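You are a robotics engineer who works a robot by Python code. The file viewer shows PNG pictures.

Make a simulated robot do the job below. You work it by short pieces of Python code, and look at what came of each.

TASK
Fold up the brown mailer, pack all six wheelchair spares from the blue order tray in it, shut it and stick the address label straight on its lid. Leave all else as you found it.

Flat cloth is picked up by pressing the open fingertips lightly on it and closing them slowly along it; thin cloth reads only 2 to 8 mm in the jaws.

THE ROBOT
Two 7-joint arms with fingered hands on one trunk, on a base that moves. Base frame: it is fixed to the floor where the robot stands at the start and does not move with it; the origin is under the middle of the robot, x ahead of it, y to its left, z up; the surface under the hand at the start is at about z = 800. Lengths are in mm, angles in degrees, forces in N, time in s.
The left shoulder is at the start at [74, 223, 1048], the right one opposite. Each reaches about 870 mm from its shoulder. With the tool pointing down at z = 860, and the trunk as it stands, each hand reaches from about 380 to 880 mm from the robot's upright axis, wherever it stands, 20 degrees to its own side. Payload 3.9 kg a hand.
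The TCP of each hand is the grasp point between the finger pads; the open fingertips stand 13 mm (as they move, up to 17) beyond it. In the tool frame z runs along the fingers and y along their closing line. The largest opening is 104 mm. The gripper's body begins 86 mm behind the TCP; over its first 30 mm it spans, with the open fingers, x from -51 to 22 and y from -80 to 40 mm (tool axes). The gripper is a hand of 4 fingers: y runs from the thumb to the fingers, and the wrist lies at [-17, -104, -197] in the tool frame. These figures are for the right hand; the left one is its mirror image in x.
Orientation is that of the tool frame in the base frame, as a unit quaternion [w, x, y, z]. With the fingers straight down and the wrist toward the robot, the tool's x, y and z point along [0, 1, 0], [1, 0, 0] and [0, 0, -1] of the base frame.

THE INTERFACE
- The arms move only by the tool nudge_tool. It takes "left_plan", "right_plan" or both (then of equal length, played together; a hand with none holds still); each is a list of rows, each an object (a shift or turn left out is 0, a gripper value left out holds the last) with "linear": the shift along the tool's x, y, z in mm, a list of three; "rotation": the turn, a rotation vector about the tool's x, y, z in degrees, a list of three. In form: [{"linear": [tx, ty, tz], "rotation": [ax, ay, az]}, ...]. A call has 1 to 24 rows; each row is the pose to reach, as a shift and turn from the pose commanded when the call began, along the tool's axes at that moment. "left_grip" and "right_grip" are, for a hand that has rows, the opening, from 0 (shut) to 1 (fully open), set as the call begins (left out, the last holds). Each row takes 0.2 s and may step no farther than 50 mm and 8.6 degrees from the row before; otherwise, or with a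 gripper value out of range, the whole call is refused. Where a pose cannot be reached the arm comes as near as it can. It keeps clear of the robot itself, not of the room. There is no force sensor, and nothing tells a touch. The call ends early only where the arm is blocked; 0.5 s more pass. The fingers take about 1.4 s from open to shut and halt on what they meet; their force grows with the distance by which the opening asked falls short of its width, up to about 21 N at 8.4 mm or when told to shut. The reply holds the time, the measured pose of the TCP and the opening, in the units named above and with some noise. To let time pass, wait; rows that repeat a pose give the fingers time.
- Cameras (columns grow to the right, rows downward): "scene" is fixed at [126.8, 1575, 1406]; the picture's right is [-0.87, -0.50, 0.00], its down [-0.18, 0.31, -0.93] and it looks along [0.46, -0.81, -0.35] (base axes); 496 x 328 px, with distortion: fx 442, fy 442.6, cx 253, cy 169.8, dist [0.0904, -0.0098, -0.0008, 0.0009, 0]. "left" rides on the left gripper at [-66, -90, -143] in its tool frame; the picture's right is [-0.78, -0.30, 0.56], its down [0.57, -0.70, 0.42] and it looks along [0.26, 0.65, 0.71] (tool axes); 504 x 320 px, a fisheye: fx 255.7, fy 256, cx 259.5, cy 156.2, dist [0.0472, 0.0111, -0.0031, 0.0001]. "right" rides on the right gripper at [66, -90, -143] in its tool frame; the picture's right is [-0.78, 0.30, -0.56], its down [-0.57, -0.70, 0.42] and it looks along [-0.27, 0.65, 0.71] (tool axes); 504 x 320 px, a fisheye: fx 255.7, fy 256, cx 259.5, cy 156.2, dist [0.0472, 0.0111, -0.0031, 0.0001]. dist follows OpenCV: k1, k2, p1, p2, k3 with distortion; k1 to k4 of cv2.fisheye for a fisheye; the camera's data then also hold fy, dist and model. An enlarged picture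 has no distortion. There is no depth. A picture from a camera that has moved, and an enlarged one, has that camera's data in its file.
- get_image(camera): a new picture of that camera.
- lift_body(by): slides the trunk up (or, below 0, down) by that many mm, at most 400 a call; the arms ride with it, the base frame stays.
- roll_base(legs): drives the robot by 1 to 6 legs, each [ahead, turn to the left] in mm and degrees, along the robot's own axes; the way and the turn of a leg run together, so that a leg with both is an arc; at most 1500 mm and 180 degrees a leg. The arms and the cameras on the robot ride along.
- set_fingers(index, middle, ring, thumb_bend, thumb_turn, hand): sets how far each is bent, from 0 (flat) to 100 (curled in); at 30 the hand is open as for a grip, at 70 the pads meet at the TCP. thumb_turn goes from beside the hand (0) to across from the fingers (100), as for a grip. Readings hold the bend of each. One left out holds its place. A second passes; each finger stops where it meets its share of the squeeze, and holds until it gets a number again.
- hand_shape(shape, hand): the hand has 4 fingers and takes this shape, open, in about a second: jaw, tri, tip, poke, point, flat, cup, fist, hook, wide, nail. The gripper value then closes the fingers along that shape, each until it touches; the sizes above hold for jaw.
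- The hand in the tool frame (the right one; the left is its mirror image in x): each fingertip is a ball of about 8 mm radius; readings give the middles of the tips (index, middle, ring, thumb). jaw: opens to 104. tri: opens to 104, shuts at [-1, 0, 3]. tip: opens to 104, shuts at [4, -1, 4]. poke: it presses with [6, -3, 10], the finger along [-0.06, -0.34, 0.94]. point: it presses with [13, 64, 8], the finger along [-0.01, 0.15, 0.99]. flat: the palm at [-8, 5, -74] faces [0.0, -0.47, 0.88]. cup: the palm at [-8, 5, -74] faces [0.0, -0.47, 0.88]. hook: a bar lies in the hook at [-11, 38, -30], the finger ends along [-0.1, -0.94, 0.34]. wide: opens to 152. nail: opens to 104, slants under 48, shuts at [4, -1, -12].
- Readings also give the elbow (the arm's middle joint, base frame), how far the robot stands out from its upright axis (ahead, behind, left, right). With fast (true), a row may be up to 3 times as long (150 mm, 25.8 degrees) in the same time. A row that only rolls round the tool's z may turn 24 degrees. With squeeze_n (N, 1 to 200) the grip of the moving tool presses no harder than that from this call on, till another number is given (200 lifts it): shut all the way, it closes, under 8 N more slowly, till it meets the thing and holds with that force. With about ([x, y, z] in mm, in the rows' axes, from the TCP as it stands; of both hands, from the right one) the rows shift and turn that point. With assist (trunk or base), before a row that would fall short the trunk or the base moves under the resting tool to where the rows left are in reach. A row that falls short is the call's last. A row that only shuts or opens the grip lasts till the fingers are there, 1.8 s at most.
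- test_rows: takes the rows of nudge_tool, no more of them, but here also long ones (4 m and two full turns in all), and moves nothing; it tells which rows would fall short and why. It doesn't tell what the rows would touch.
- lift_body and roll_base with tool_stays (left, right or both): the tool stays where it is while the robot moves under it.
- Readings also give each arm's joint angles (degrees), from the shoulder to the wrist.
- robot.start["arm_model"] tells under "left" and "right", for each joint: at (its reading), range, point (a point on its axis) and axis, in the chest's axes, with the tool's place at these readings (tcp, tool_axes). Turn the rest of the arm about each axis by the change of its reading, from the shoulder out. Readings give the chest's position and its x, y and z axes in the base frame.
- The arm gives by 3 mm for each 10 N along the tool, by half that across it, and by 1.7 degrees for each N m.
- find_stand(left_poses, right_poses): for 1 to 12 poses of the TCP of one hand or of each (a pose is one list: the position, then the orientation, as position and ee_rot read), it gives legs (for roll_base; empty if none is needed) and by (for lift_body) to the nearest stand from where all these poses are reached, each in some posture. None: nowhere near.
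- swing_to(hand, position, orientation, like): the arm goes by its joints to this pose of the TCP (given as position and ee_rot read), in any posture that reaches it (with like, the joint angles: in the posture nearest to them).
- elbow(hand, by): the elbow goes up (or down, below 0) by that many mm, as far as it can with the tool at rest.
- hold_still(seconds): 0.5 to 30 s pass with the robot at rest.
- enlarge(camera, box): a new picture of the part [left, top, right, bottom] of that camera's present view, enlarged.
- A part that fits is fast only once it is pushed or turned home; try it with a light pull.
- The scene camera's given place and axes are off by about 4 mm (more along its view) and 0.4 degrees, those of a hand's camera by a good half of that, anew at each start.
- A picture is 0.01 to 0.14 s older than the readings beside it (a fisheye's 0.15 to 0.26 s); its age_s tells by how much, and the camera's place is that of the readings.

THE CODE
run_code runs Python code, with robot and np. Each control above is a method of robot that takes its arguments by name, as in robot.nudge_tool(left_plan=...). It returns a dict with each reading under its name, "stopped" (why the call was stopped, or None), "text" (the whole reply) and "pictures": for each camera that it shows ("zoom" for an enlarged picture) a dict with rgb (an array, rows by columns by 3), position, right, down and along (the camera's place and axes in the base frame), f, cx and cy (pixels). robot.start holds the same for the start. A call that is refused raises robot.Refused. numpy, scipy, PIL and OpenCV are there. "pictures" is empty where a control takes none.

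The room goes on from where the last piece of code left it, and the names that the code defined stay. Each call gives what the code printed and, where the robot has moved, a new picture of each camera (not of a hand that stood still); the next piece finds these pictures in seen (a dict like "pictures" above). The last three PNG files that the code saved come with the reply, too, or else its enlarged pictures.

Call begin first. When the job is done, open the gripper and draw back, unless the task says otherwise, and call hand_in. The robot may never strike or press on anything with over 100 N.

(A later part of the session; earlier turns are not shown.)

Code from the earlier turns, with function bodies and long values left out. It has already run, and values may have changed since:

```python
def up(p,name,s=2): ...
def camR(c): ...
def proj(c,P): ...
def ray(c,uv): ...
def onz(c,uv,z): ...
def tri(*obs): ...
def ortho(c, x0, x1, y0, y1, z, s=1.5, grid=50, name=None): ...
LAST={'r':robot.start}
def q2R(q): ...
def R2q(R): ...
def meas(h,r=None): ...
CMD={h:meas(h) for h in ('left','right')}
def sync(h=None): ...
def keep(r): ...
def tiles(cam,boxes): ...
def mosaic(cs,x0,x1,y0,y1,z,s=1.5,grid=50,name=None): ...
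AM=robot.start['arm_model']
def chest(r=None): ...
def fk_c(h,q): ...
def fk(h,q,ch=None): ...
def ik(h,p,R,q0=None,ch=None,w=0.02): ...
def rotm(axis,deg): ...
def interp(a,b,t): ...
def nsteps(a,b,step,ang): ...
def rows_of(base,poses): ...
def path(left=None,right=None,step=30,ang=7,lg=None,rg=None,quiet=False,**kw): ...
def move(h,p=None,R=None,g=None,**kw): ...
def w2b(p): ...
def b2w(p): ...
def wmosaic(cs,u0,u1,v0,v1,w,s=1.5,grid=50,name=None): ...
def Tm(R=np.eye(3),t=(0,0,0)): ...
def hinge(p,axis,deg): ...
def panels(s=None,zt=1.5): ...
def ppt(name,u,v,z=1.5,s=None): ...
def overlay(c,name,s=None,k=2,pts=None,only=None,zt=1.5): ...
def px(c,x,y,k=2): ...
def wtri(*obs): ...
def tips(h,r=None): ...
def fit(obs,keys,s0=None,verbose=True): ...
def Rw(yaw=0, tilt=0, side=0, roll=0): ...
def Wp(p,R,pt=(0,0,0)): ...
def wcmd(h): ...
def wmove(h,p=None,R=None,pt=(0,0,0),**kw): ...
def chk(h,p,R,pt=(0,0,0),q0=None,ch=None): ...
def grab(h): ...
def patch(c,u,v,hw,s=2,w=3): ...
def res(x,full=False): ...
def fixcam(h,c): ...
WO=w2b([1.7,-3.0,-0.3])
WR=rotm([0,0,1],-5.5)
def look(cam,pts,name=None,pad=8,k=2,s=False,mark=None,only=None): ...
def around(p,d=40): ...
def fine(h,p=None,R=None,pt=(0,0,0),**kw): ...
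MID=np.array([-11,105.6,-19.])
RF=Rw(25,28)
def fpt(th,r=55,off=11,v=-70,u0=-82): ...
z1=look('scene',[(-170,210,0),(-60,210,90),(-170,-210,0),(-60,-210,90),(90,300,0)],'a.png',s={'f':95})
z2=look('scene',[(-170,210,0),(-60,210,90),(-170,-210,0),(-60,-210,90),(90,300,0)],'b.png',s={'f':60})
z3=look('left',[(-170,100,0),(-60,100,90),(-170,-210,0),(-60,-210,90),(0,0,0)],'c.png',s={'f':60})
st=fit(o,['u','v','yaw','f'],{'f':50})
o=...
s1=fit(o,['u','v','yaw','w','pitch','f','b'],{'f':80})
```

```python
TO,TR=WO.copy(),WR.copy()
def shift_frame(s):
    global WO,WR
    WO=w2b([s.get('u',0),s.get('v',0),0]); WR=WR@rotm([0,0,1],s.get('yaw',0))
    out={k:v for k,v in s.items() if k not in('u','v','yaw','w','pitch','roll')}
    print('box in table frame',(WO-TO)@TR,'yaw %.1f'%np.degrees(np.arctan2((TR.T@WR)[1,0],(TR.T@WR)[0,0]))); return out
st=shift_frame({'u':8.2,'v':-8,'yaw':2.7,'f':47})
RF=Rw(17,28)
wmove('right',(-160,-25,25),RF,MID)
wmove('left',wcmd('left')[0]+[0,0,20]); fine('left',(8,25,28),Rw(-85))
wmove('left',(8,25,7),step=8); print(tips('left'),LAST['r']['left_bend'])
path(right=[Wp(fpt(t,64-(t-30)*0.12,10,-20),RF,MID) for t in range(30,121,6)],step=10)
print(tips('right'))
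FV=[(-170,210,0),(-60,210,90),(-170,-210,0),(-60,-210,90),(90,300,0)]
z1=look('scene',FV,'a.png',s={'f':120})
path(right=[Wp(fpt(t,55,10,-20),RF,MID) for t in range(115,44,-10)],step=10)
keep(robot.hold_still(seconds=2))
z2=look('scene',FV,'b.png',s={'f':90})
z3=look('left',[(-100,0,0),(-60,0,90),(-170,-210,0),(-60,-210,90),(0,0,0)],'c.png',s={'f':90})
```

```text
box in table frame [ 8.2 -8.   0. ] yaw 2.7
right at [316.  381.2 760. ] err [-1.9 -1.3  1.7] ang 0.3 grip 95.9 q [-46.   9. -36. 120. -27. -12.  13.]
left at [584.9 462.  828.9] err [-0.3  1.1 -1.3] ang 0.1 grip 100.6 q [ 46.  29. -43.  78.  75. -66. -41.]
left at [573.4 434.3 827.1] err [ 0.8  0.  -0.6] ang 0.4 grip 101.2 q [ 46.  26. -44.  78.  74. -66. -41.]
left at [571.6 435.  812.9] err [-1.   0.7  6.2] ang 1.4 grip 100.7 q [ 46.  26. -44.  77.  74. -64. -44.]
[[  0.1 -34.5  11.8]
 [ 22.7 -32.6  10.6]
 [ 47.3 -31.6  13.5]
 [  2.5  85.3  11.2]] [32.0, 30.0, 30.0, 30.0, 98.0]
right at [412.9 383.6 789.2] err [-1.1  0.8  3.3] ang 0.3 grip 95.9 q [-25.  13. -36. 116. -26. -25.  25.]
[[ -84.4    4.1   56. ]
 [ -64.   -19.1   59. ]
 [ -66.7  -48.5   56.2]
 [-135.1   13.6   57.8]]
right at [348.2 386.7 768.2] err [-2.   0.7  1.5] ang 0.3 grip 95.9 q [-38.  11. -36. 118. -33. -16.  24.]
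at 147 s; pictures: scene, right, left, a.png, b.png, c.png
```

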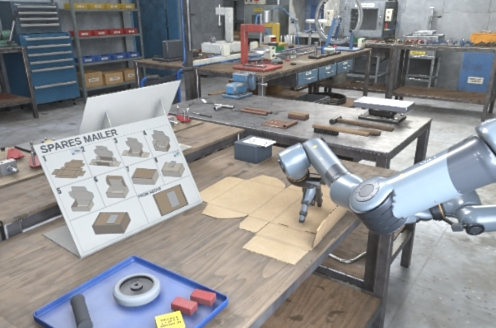

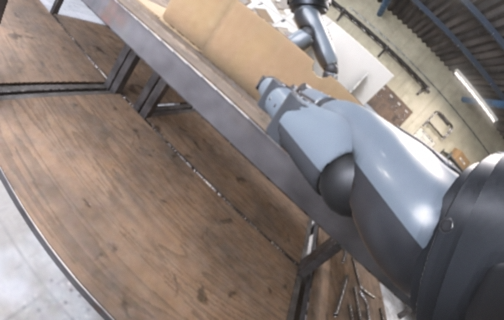

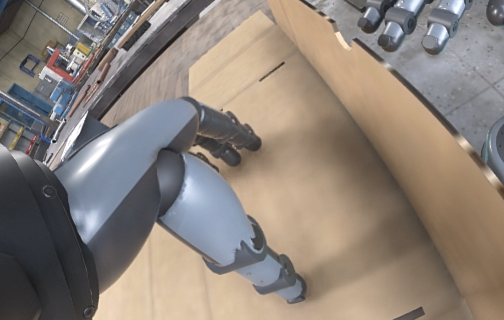

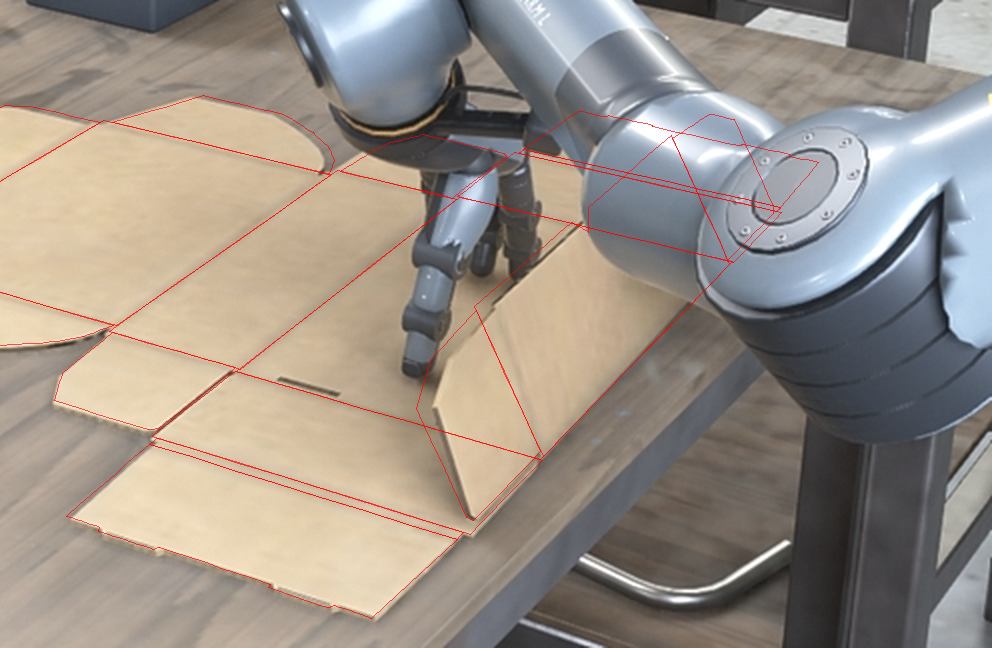

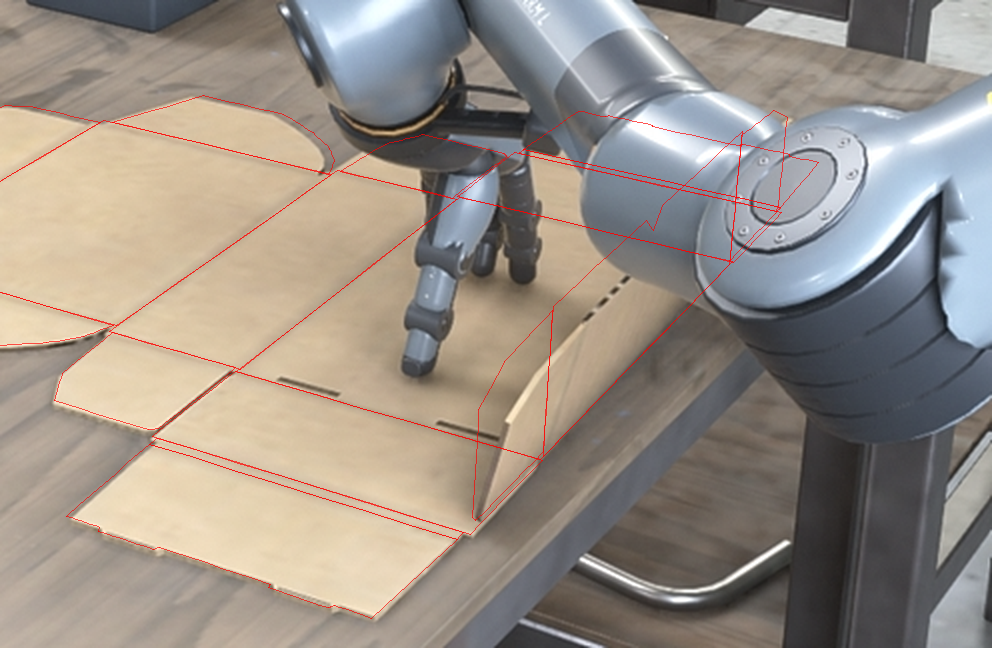

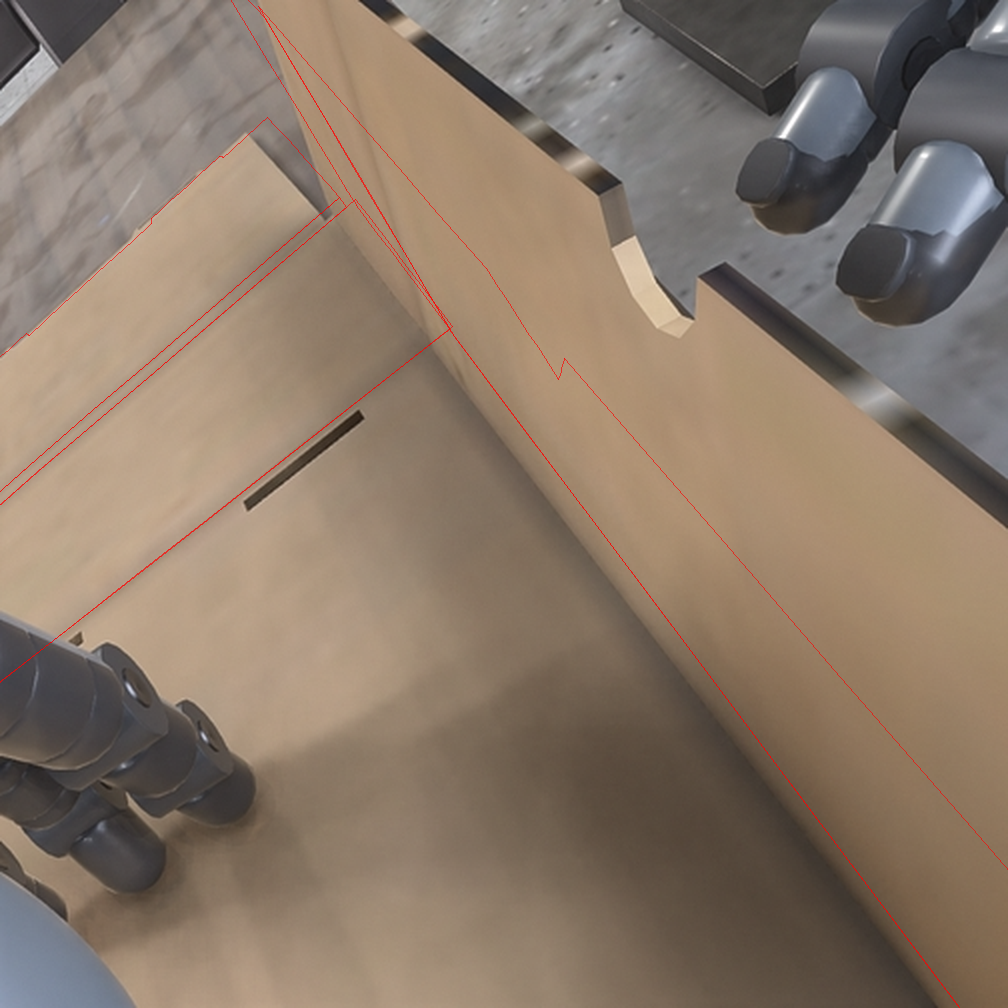

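```python
fit([(z1,434,406,'efl',-142,202.5,3),(z1,493,310,'f',-160,125,3)],['f'],{'f':110})
fit([(z2,506,421,'efl',-142,202.5,3),(z2,583,322,'f',-160,125,3),(z3,598,195,'f',-160,-11,3),(z3,699,278,'f',-160,11,3)],['f'],{'f':80})
path(right=[Wp(fpt(t,56,9,-20),RF,MID) for t in range(60,137,5)],step=10)
print(tips('right'))
z1=look('scene',FV,'a.png',s={'f':130})
path(right=[Wp(fpt(t,55,10,-20),RF,MID) for t in range(125,54,-10)],step=10)
keep(robot.hold_still(seconds=2))
z2=look('scene',FV,'b.png',s={'f':90})
```

```text
{'f': 111.0} res [1.2 3.4]
{'f': 77.9} res [1.9 2.2 1.4 1. ]
right at [428.4 381.9 782.4] err [-0.9 -0.2  1.6] ang 0.5 grip 95.9 q [-22.  12. -35. 113. -24. -25.  25.]
[[ -68.9    3.    49.4]
 [ -50.1  -20.2   53.2]
 [ -51.3  -49.6   49.7]
 [-119.7   12.6   51.1]]
right at [355.9 385.  777.1] err [-0.5 -0.7  2.9] ang 0.3 grip 95.9 q [-37.  12. -37. 119. -31. -19.  24.]
at 158 s; pictures: scene, right, left, a.png, b.png
```

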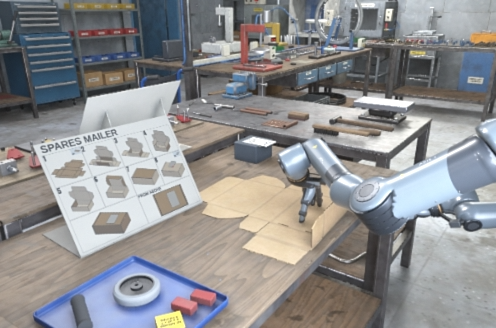

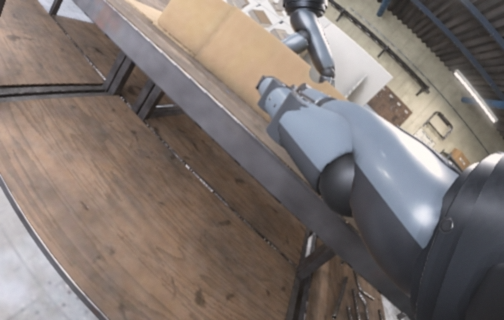

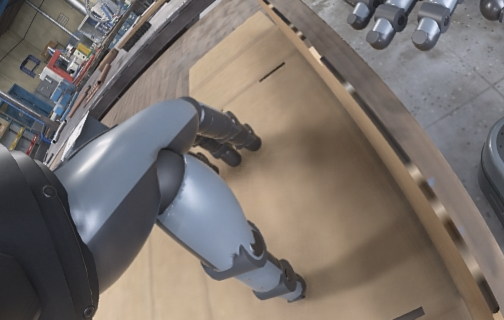

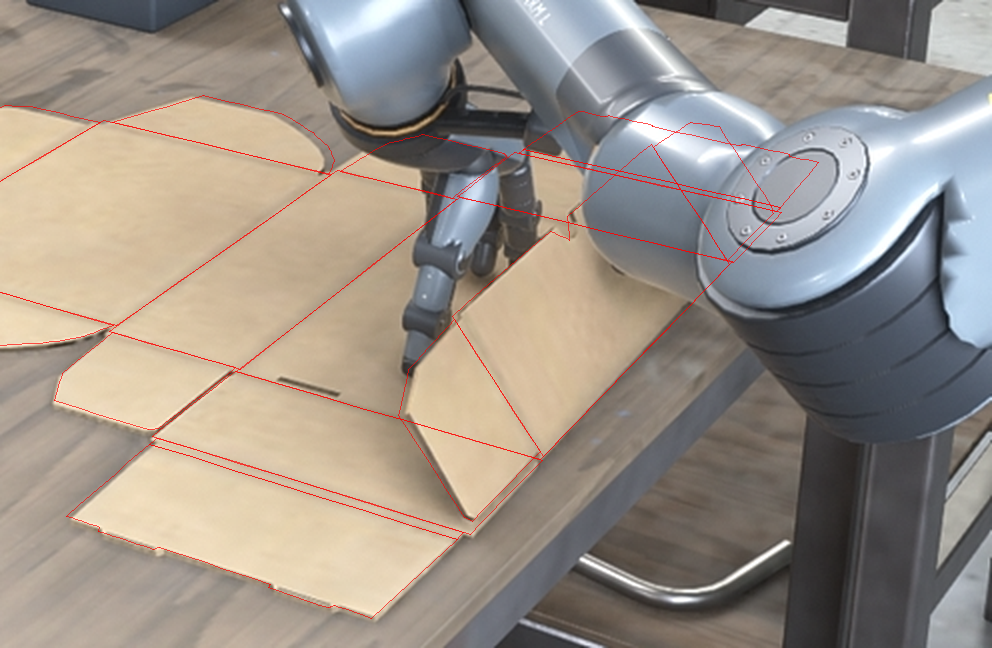

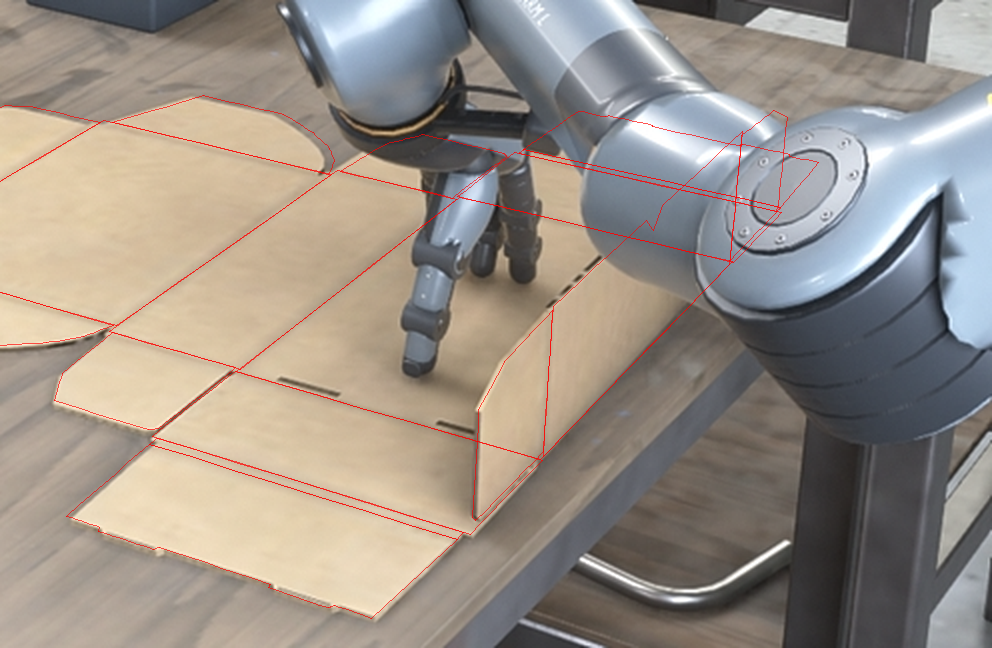

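```python
st={'f':90}
IDX=np.array([16.3,93.2,-20.7])
def margin(h,q):
    rg=np.array(AM[h]['range']); return np.minimum(q-rg[:,0],rg[:,1]-q).min()
def scan(poses,dus,dzs,dvs=(0,)):
    c,C=chest()
    for du in dus:
      for dv in dvs:
        for dz in dzs:
            ch=(c+C@[du,dv,dz],C); out=[]; qs={}
            for h,p,R,pt in poses:
                q,e1,e2=ik(h,*Wp(p,R,pt),q0=qs.get(h,[30,40,-20,100,50,-80,0]),ch=ch); qs[h]=q
                out.append('%s%3.0f/%3.0f'%(h[0],e1+3*e2,margin(h,q)))
            print(du,dv,dz,' | '.join(out))
Z=(0,0,0)
poses=[('left',(-82,0,40),Rw(0),Z),('left',(-82,0,150),Rw(0),Z),('left',(-60,-30,12),Rw(0),Z),
('right',(200,-200,15),Rw(90,22),IDX),('right',(200,-95,15),Rw(90,22),IDX),('right',(150,-70,70),Rw(105,22),IDX),('right',(92,-50,58),Rw(110,22),IDX),('right',(55,-50,52),Rw(110,15),IDX)]
print(b2w(chest()[0]))
scan(poses,(60,120,170),(-120,-50,20))
```

```text
[-597.4   51.7  397.8]
60 0 -120 l  0/  3 | l 23/  2 | l  0/  7 | r107/ 19 | r 81/ 19 | r 74/ 19 | r 41/ 15 | r  0/ 10
60 0 -50 l  0/ 14 | l  0/  2 | l  0/ 19 | r125/ 19 | r 99/ 19 | r 88/ 19 | r 56/ 19 | r 15/ 17
60 0 20 l  0/ 26 | l  0/  9 | l  0/ 30 | r149/ 19 | r124/ 19 | r107/ 19 | r 76/ 19 | r 35/ 19
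120 0 -120 l  0/  2 | l  0/  2 | l  0/ 14 | r 60/ 19 | r 32/ 19 | r 24/ 13 | r  0/  8 | r  0/  9
120 0 -50 l  0/ 10 | l  0/  2 | l  0/ 16 | r 78/ 19 | r 51/ 19 | r 39/ 19 | r  7/ 13 | r 27/  2
120 0 20 l  0/ 22 | l  0/  5 | l  0/ 27 | r102/ 19 | r 76/ 19 | r 59/ 19 | r 29/ 19 | r  5/  2
170 0 -120 l 16/  2 | l 33/  2 | l  0/  7 | r 22/ 17 | r  0/ 21 | r  0/  9 | r  0/  9 | r  0/ 10
170 0 -50 l  0/  7 | l  0/  2 | l  0/ 17 | r 41/ 19 | r 12/ 19 | r  0/ 13 | r  0/ 12 | r  0/ 14
170 0 20 l  0/ 20 | l  0/  2 | l  0/ 24 | r 66/ 19 | r 38/ 19 | r 20/ 19 | r  0/ 16 | r  0/ 19
at 158 s; pictures: none, as the robot has not moved
```

```python
wmove('right',(-170,-60,120),RF,MID)
wmove('right',(-110,-280,230),Rw(20,0))
wmove('left',wcmd('left')[0]+[0,0,130],step=20)
wmove('left',(-82,-5,130),Rw(0),g=0.45)
fine('left')
zr=look('right',[(-90,210,0),(-90,210,90),(-90,-210,0),(-60,-210,90),(90,-300,0),(90,300,0)],'a.png',s=st)
print(tips('left'))
```

```text
right at [306.3 346.8 854.3] err [ 0.1 -1.3  1. ] ang 0.3 grip 95.9 q [-47.  26. -36. 139. -29. -24.  26.]
['right hand out of reach, approached as far as the arm can: row 5 (row 5: joint 3, 4 at its end (1 is at the shoulder); short by 19.0 mm and 2.0 degrees)', "right joints allow a turn about the tool's z of: [0.0, -20.0]", 'trunk travel left (down, up): [-650.0, 290.0]']
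Traceback (most recent call last):
  File "code29", line 3, in <module>
    wmove('right',(-110,-280,230),Rw(20,0))
    ~~~~~^^^^^^^^^^^^^^^^^^^^^^^^^^^^^^^^^^
  File "code18", line 9, in wmove
    return move(h,*Wp(p,R,pt),**kw)
  File "code9", line 67, in move
    return path(**{h:[(p,R)],('lg' if h=='left' else 'rg'):g},**kw)
  File "code9", line 59, in path
    raise RuntimeError('move stopped/short')
RuntimeError: move stopped/short
at 167 s; pictures: scene, right, left
```

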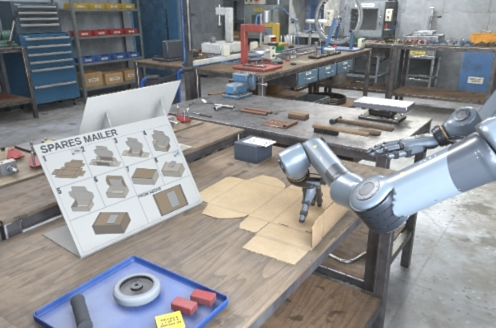

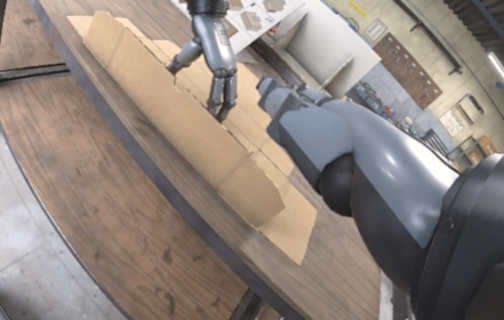

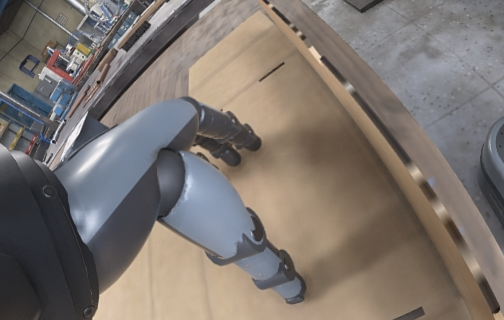

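```python
print(LAST['r']['right_joint angles'],wcmd('right')[0],b2w(LAST['r']['right_elbow']))
def test(h,wps):
    r=robot.test_rows(**{h+'_plan':rows_of(CMD[h],wps)}); print(r['text']); return r
r=test('right',[Wp((-100,-230,120),Rw(20,10)),Wp((-60,-290,220),Rw(20,0))]); print(r.keys())
```

```text
[91.6, 103.2, -143.2, 143.8, -34.8, -33.8, 116.2] [-195.8 -156.5  122.5] [-493.8 -454.2  484.4]
every row is in reach
right fingertips at the last pose, as now bent (base frame): [[577.0, 167.0, 1044.0], [594.0, 143.0, 1038.0], [594.0, 114.0, 1043.0], [531.0, 178.0, 1066.0]]
dict_keys(['stopped', 'text', 'every row is in reach', 'right fingertips at the last pose, as now bent (base frame)', 'pictures'])
at 168 s; pictures: scene, left
```

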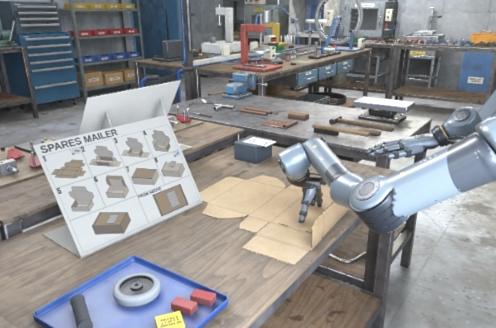

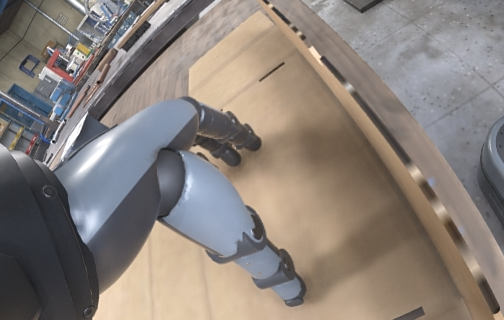

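```python
path(right=[Wp((-100,-230,120),Rw(20,10)),Wp((-40,-300,200),Rw(25,-5))])
r=keep(robot.elbow(hand='right',by=-250)); sync('right'); print(r['right_joint angles'],b2w(r['right_elbow']))
wmove('left',wcmd('left')[0]+[0,0,130],step=20)
wmove('left',(-82,-5,130),Rw(0),g=0.45)
fine('left')
zr=look('right',[(-90,210,0),(-90,210,90),(-90,-210,0),(-60,-210,90),(90,-300,0),(90,300,0)],'a.png',s=st)
print(tips('left'))
```

```text
right at [509.4 110.2 998.8] err [ 0.6 -1.8 -0.9] ang 0.5 grip 95.9 q [ 119.   90. -132.  112.  107.  -32.    4.]
[23.2, 64.4, -10.7, 110.3, 71.2, -77.2, 3.5] [-435.3 -432.7  295.9]
left at [570.9 436.5 937.8] err [-1.7  2.2  1.1] ang 0.3 grip 101.0 q [ 52.  31. -39.  88.  77. -76. -32.]
left at [480.1 409.6 930. ] err [-1.2  0.9  0.3] ang 0.2 grip 46.8 q [  37.   19.  -54.  113.    8. -101.   69.]
left at [482.3 407.7 929.3] err [ 1.  -1.  -0.4] ang 0.2 grip 46.8 q [  38.   18.  -54.  112.    7. -101.   69.]
[[ -50.4  -16.3  125.6]
 [ -50.     5.9  125.3]
 [ -48.5   26.   129. ]
 [-113.    -5.9  126.4]]
at 180 s; pictures: scene, right, left, a.png
```

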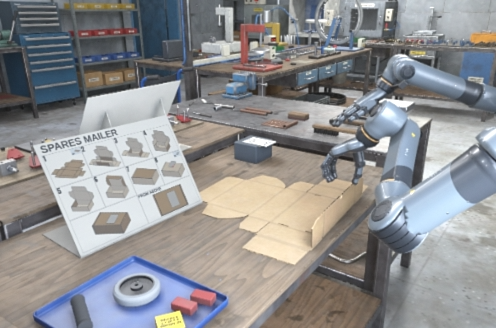

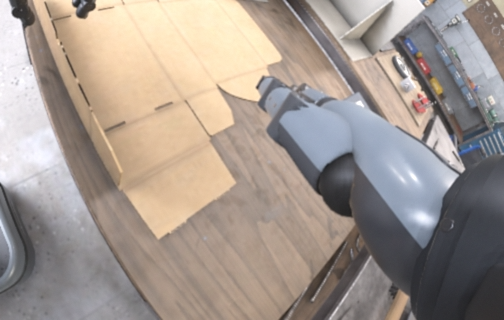

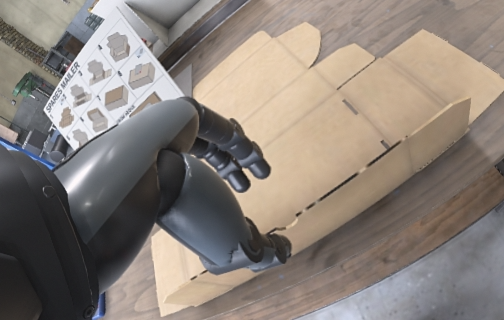

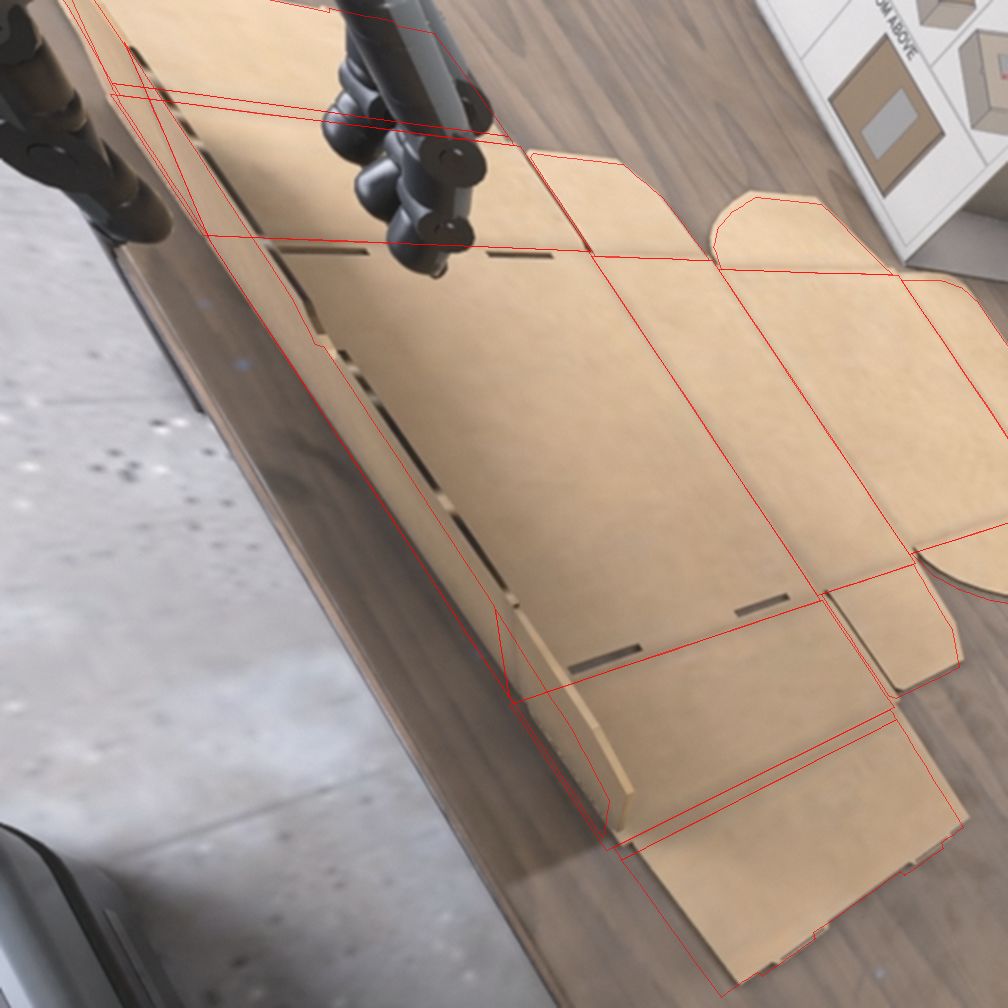

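```python
st=shift_frame({**st,'u':2.5,'v':0.5,'yaw':0.4})
wmove('left',(-82,-5,45),Rw(0),step=20)
move('left',g=0,squeeze_n=18); keep(robot.hold_still(seconds=0.5)); print(LAST['r']['left_grip_width'],tips('left'))
def tframe():
    return (WO-TO)@TR, np.degrees(np.arctan2((TR.T@WR)[1,0],(TR.T@WR)[0,0]))
def carry(h,wps,dz=0,**kw):
    """move the held box through table-frame poses (u,v,yaw); updates the work frame"""
    global WO,WR
    p,R=wcmd(h); P=[]
    for u,v,y in wps:
        O=TO+TR@[u,v,0]; Rr=TR@rotm([0,0,1],y); P.append((O+Rr@(p+[0,0,dz]),Rr@R))
    path(**{h:P},**kw); WO,WR=O,Rr
carry('left',[(-30,-8,3)]+[(-30,-8,y) for y in range(-3,-46,-6)],step=10,ang=3)
zr=look('scene',[(-90,210,0),(-90,210,90),(-90,-210,0),(400,-110,0),(90,-300,0),(90,300,0),(400,110,0)],'a.png',s=st)
```

```text
box in table frame [10.7 -7.4  0. ] yaw 3.1
left at [483.9 409.  843.8] err [ 0.1  0.5 -0.9] ang 0.2 grip 46.8 q [ 32.  20. -60. 105.   2. -89.  73.]
left at [483.8 408.9 843.8] err [ 0.   0.4 -0.9] ang 0.4 grip 0.9 q [ 32.  20. -60. 105.   2. -89.  73.]
0.0 [[-79.  -10.3  41.1]
 [-78.1   7.6  40.8]
 [-79.   26.7  43.2]
 [-93.   -3.8  42.3]]
left at [470.4 474.5 844.6] err [ 1.   1.  -0.1] ang 0.6 grip 0.0 q [ 32.  48. -57. 120.  35. -58.  28.]
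at 189 s; pictures: scene, left, a.png
```

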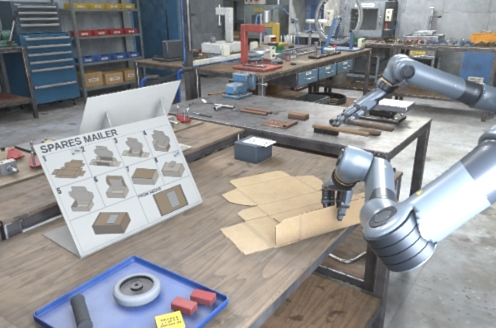

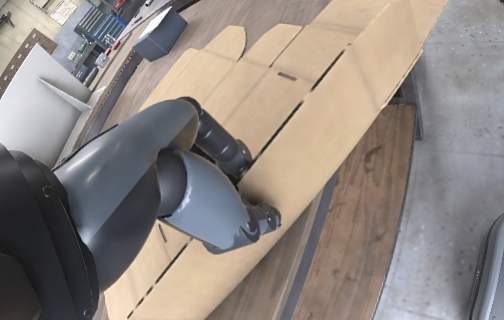

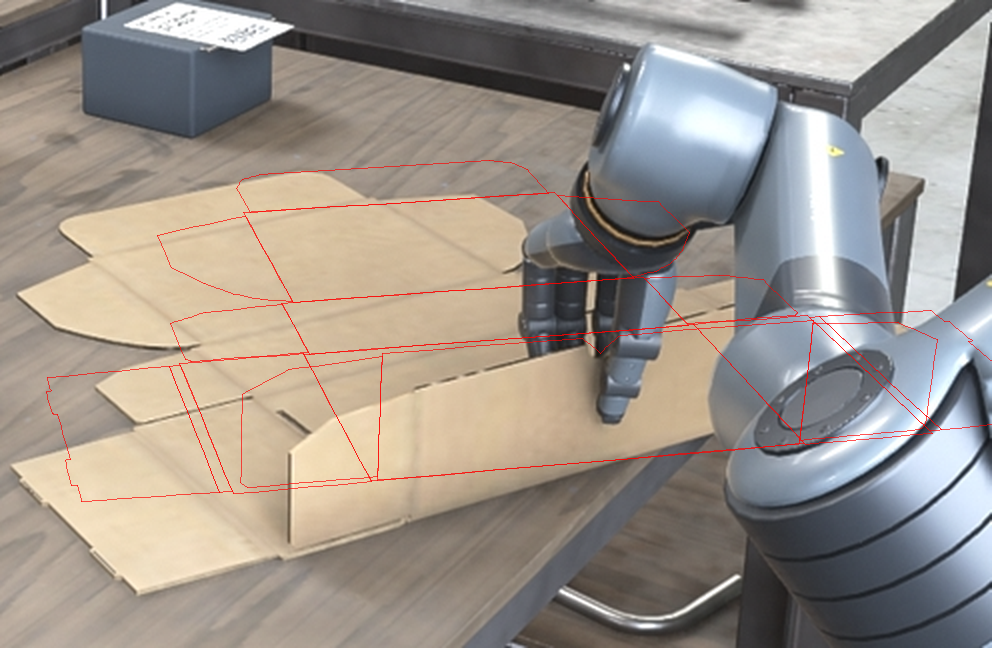

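```python
print(LAST['r']['left_fingertips'],LAST['r']['left_bend'])
carry('left',[(-30,-8,y) for y in range(-50,-91,-5)],step=10,ang=3)
wmove('left',None,Rw(-12),ang=3)
print(LAST['r']['left_fingertips'])
ALLP=[(-90,210,0),(-90,210,90),(-90,-210,0),(400,-110,0),(-90,-300,0),(90,-300,0),(90,300,0),(-90,300,0),(400,110,0)]
zs=look('scene',ALLP,'a.png',s=st)
zr=look('right',ALLP,'b.png',s=st)
```

```text
[[-7.0, 5.6, 4.4], [11.0, 1.5, 3.0], [29.2, -2.4, -1.2], [-1.7, -10.4, 1.6]] [70.0, 71.0, 73.0, 68.0, 100.0]
left at [529.3 494.7 844.8] err [ 1.  -0.8  0.1] ang 0.6 grip 0.0 q [ 49.  47. -55.  95.  91. -60. -44.]
left at [529.3 496.2 843.8] err [ 1.   0.7 -0.9] ang 0.2 grip 0.0 q [ 52.  44. -56.  89.  98. -68. -59.]
[[-6.7, 5.0, 4.0], [11.0, 2.3, 2.8], [29.2, -3.3, -1.5], [0.0, -10.1, 2.5]]
at 194 s; pictures: scene, left, a.png, b.png
```

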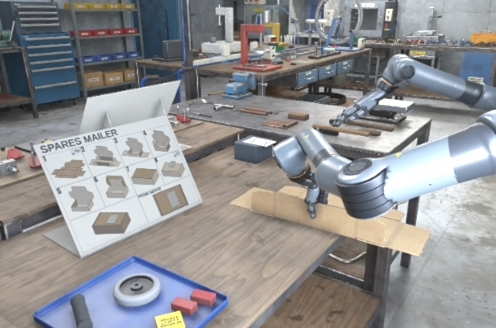

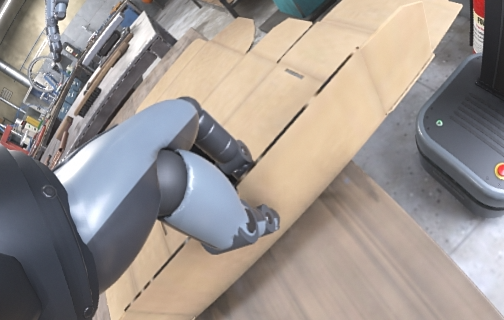

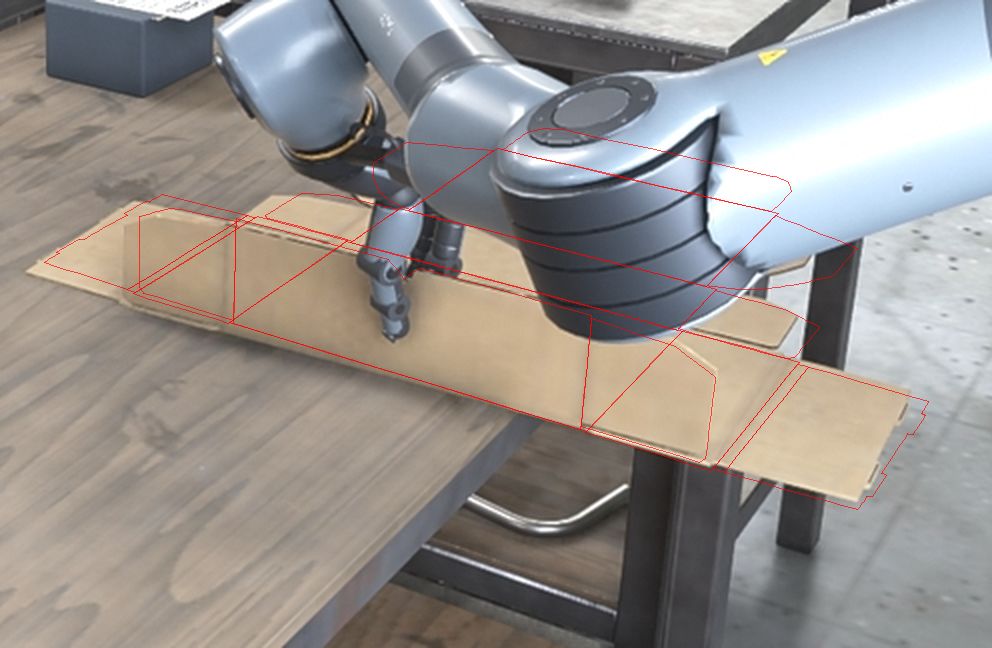

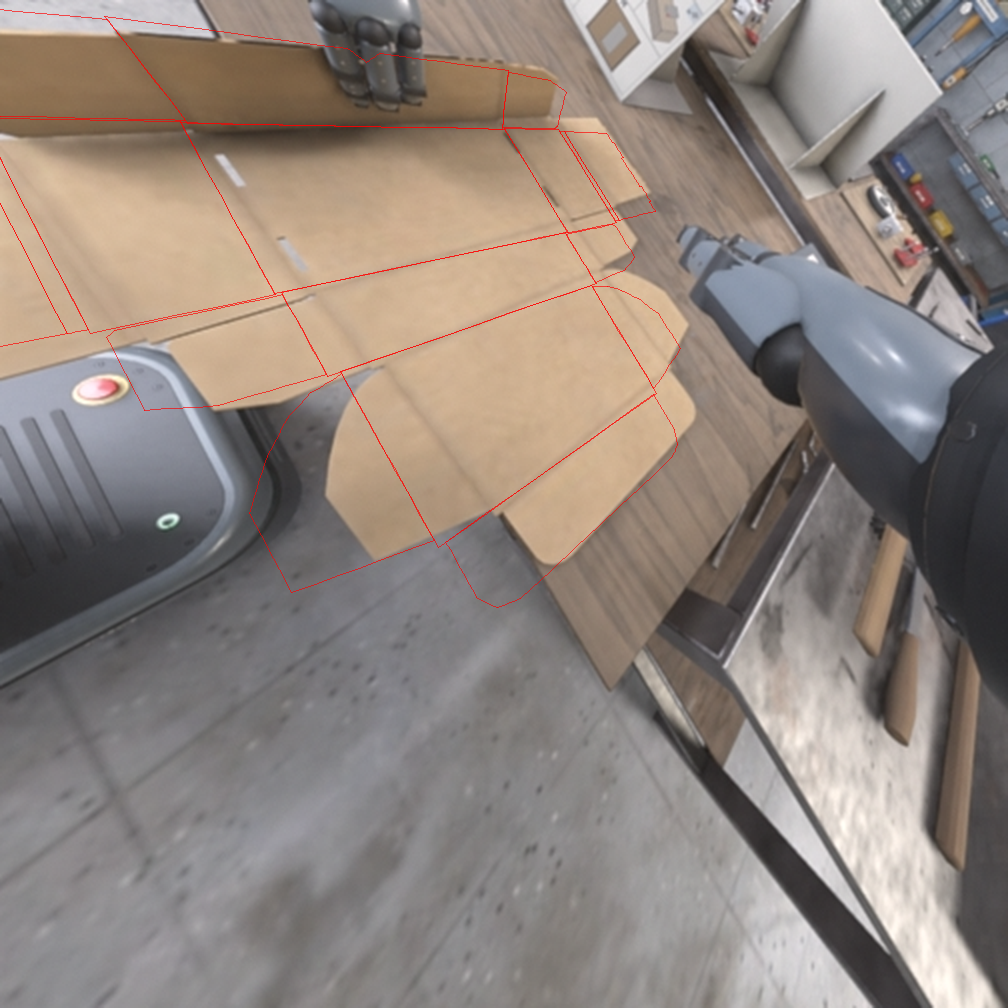

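```python
o=[(zr,378,559,'dr',288.5,-186,3),(zr,327,495,'dr',230,-186,3),(zr,500,513,'lid',319.5,-117.5,3),(zr,214,410,'ebr',142,-202.5,3),(zr,220,155,'base',-60,-121.5,3),(zr,241,186,'base',-27,-121.5,3),(zr,282,238,'base',27,-121.5,3),(zr,598,119,'il',-77,290,3),(zr,649,193,'il',77,290,3),(zr,688,325,'dl',288.5,186,3),
(zs,26,272,'il',-77,290,3),(zs,133,202,'il',77,290,3),(zs,857,499,'ir',-77,-290,3),(zs,909,390,'ir',77,-290,3)]
s1=fit(o,['u','v','yaw','w','pitch','roll','b'],st)
s1=fit(o,['u','v','yaw'],st)
edge=[ (onz(zr,(x/2-.5,y/2-.5),TO[2])-TO)@TR for x,y in [(611,688),(540,570),(217,36),(806,425)]]; print(np.array(edge))
```

```text
{'u': -4.0, 'v': 8.3, 'yaw': 5.3, 'w': -3.5, 'pitch': 0.5, 'roll': 0.7, 'b': 0.7} res [2.3 0.9 4.9 1.5 0.4 1.6 2.1 2.4 4.9 1.2 5.6 6.  4.  0.7]
{'u': -3.6, 'v': 8.5, 'yaw': 5.3} res [3.1 1.9 4.5 1.1 2.6 1.6 0.9 1.6 5.5 1.7 5.7 5.9 7.8 7.7]
[[ -97.7 -509.6    0. ]
 [ -99.9 -393.8    0. ]
 [-111.7  175.4    0. ]
 [ 295.6 -511.7    0. ]]
at 194 s; pictures: none, as the robot has not moved
```

```python
st=shift_frame(s1)
carry('left',[(-32,-8,-90.7)],step=8,ang=2)
move('left',g=0.4); keep(robot.hold_still(seconds=0.5))
wmove('left',wcmd('left')[0]+[0,0,90],step=20)
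wmove('left',(-90,-5,140),Rw(0))
zl=look('left',ALLP,'a.png',s=st)
zr=look('right',ALLP,'b.png',s=st)
```

```text
box in table frame [-21.5  -4.4   0. ] yaw -84.7
left at [526.1 494.8 843.6] err [ 0.3  1.7 -1.1] ang 0.5 grip 0.0 q [ 53.  42. -55.  86. 100. -71. -65.]
left at [526.2 494.5 843.9] err [ 0.4  1.4 -0.8] ang 0.3 grip 40.9 q [ 53.  42. -55.  86. 100. -71. -65.]
left at [525.1 492.2 934. ] err [-0.7 -0.9 -0.7] ang 0.4 grip 41.5 q [ 58.  46. -51.  93. 104. -77. -58.]
left at [527.5 503.8 939.5] err [-0.6  0.2 -0.2] ang 0.1 grip 41.5 q [ 55.  53. -50. 102.  98. -67. -40.]
at 200 s; pictures: scene, left, a.png, b.png
```

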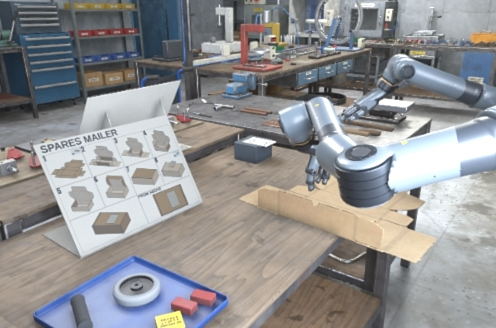

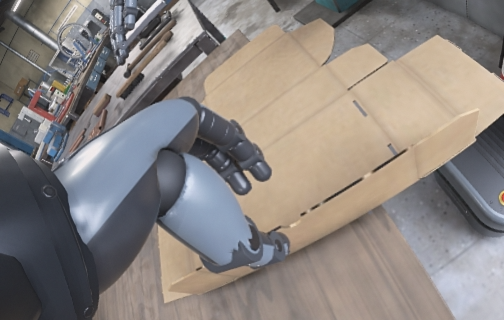

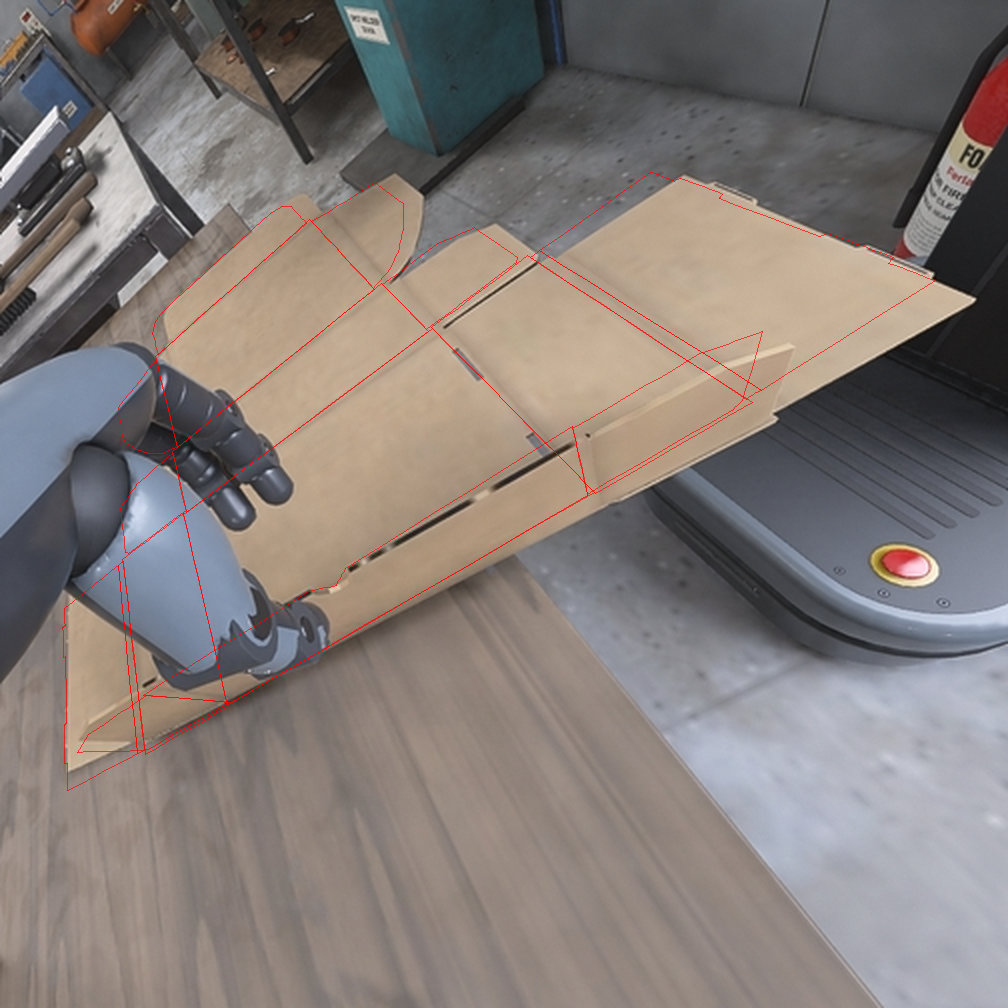

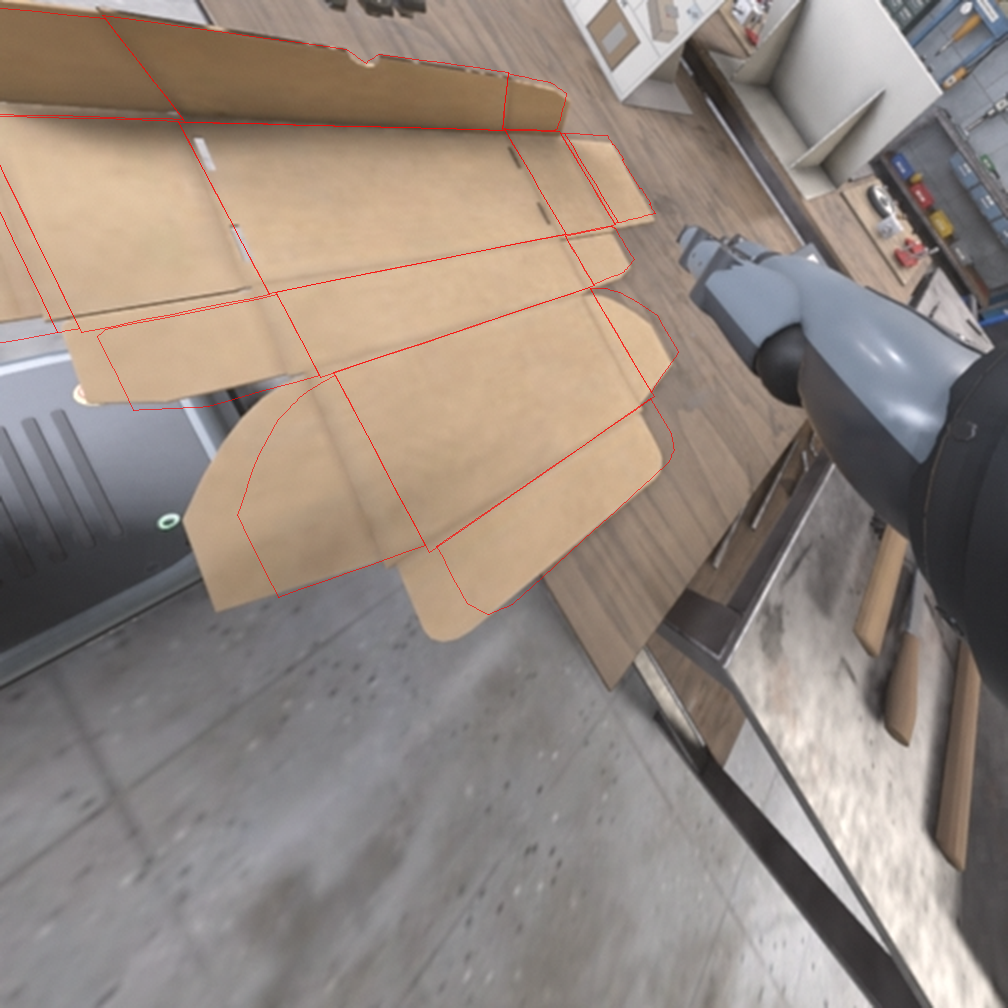

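```python
oR=[(zr,217,610,'dr',288.5,-186,3),(zr,184,521,'dr',230,-186,3),(zr,386,566,'lid',319.5,-117.5,3),(zr,87,402,'ebr',142,-202.5,3),(zr,198,139,'base',-60,-121.5,3),(zr,212,168,'base',-27,-121.5,3),(zr,233,227,'base',27,-121.5,3),(zr,511,149,'base',-60,121.5,3),(zr,548,222,'base',60,121.5,3),(zr,653,220,'il',77,290,3),(zr,671,362,'dl',288.5,186,3)]
oL=[(zl,975,299,'ir',-77,-290,3),(zl,684,177,'ir',77,-290,3),(zl,495,225,'ebr',142,-202.5,3),(zl,395,174,'dr',288.5,-186,3),(zl,457,349,'base',60,-121.5,3),(zl,479,379,'base',27,-121.5,3),(zl,529,435,'base',-27,-121.5,3),(zl,70,770,'il',-77,290,3),(zl,792,346,'efr',-142,-202.5,1.5)]
fit(oR,['u','v','yaw'],st); fit(oL,['u','v','yaw'],st)
s1=fit(oR+oL,['u','v','yaw','f','sr'],st)
st=shift_frame(s1)
def b2t(p): return (w2b(p)-TO)@TR
def t2w(p): return b2w(TO+TR@np.array(p,float))
print('edge in box frame',t2w([-112,0,0]),t2w([-108,-300,0]),'robot',b2w(chest()[0]))
print([t2w((onz(zl,(x/2-.5,y/2-.5),TO[2])-TO)@TR) for x,y in [(520,557),(868,1000)]])
```

```text
{'u': -2.1, 'v': -5.4, 'yaw': -2.9} res [0.7 1.  1.6 0.5 3.1 1.4 1.9 4.8 2.2 3.7 1.3]
{'u': -2.4, 'v': -3.9, 'yaw': -2.8} res [2.1 3.9 1.3 1.6 2.2 0.1 0.9 2.8 1.3]
{'u': -2.1, 'v': -5.1, 'yaw': -2.8, 'f': 91.0, 'sr': -1.7} res [1.4 1.  2.3 0.7 2.9 1.2 1.9 4.8 2.1 3.8 1.5 2.2 1.1 2.3 2.6 1.3 1.1 0.3 2.  0.4]
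box in table frame [-37.1  -5.8   0. ] yaw -93.5
edge in box frame [ -1.3 -75.1   0. ] [297.9 -52.8   0. ] robot [  14.2 -553.5  396.7]
[array([-85.7, -78.1,   0. ]), array([-252.7,  -88.7,    0. ])]
at 200 s; pictures: none, as the robot has not moved
```

```python
move('left',g=1.0,squeeze_n=200)
fine('left',(-58,-12,35),Rw(0),step=20)
wmove('left',(-58,-12,7.5),step=8); print(tips('left'),LAST['r']['left_bend'])
RA=Rw(100,33)
print(wcmd('right')[0])
wps=[Wp((260,-150,130),Rw(110,15),IDX),Wp((200,-225,50),RA,IDX),Wp((170,-225,-30),RA,IDX),Wp((140,-100,-22),RA,IDX)]
test('right',wps)
q=None
for p,R in wps: q=chk('right',b2w(p),WR.T@R,q0=q)
```

```text
left at [527.6 503.7 939. ] err [-0.5  0.1 -0.7] ang 0.3 grip 103.1 q [ 55.  53. -50. 102.  98. -67. -40.]
left at [514.9 476.5 833. ] err [-0.9  1.1 -1.7] ang 0.1 grip 102.7 q [ 50.  44. -58.  94.  91. -60. -46.]
left at [514.5 475.7 814.1] err [-1.3  0.3  6.9] ang 1.1 grip 102.0 q [ 48.  43. -58.  92.  91. -58. -49.]
[[  -1.2  -24.8   12. ]
 [   1.5   -2.6   12.2]
 [   1.3   21.    14.9]
 [-118.9  -12.8   11.5]] [31.0, 30.0, 30.0, 34.0, 98.0]
[304.1  39.  198.6]
right hand would fall short: row 1 (row 1: joint 3 at its end (1 is at the shoulder); short by 34.0 mm and 3.0 degrees; another posture of the arm reaches the last pose; with assist the robot looks for a place from which the rows are in reach)
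right fingertips at the last pose, as now bent (base frame): [[398.0, 295.0, 783.0], [409.0, 267.0, 783.0], [400.0, 239.0, 783.0], [352.0, 318.0, 779.0]]
right [ 304. -224.   86.] q [-51. 145. -22. 142. 106.  61.  -7.] err 33.1 11.8 elbow [ 420. -329.  557.]
right [ 228. -288.  -18.] q [-55.  68. -31. 142.  95.  43. -66.] err 0.2 0.1 elbow [ 480. -620.  341.]
right [ 198. -288.  -98.] q [-43.  53. -42. 126.  88.  41. -65.] err 0.0 0.0 elbow [ 442. -626.  264.]
right [ 168. -163.  -90.] q [-22.  51. -41. 123. 119.  38. -85.] err 0.0 0.0 elbow [ 443. -541.  211.]
at 205 s; pictures: scene, left
```

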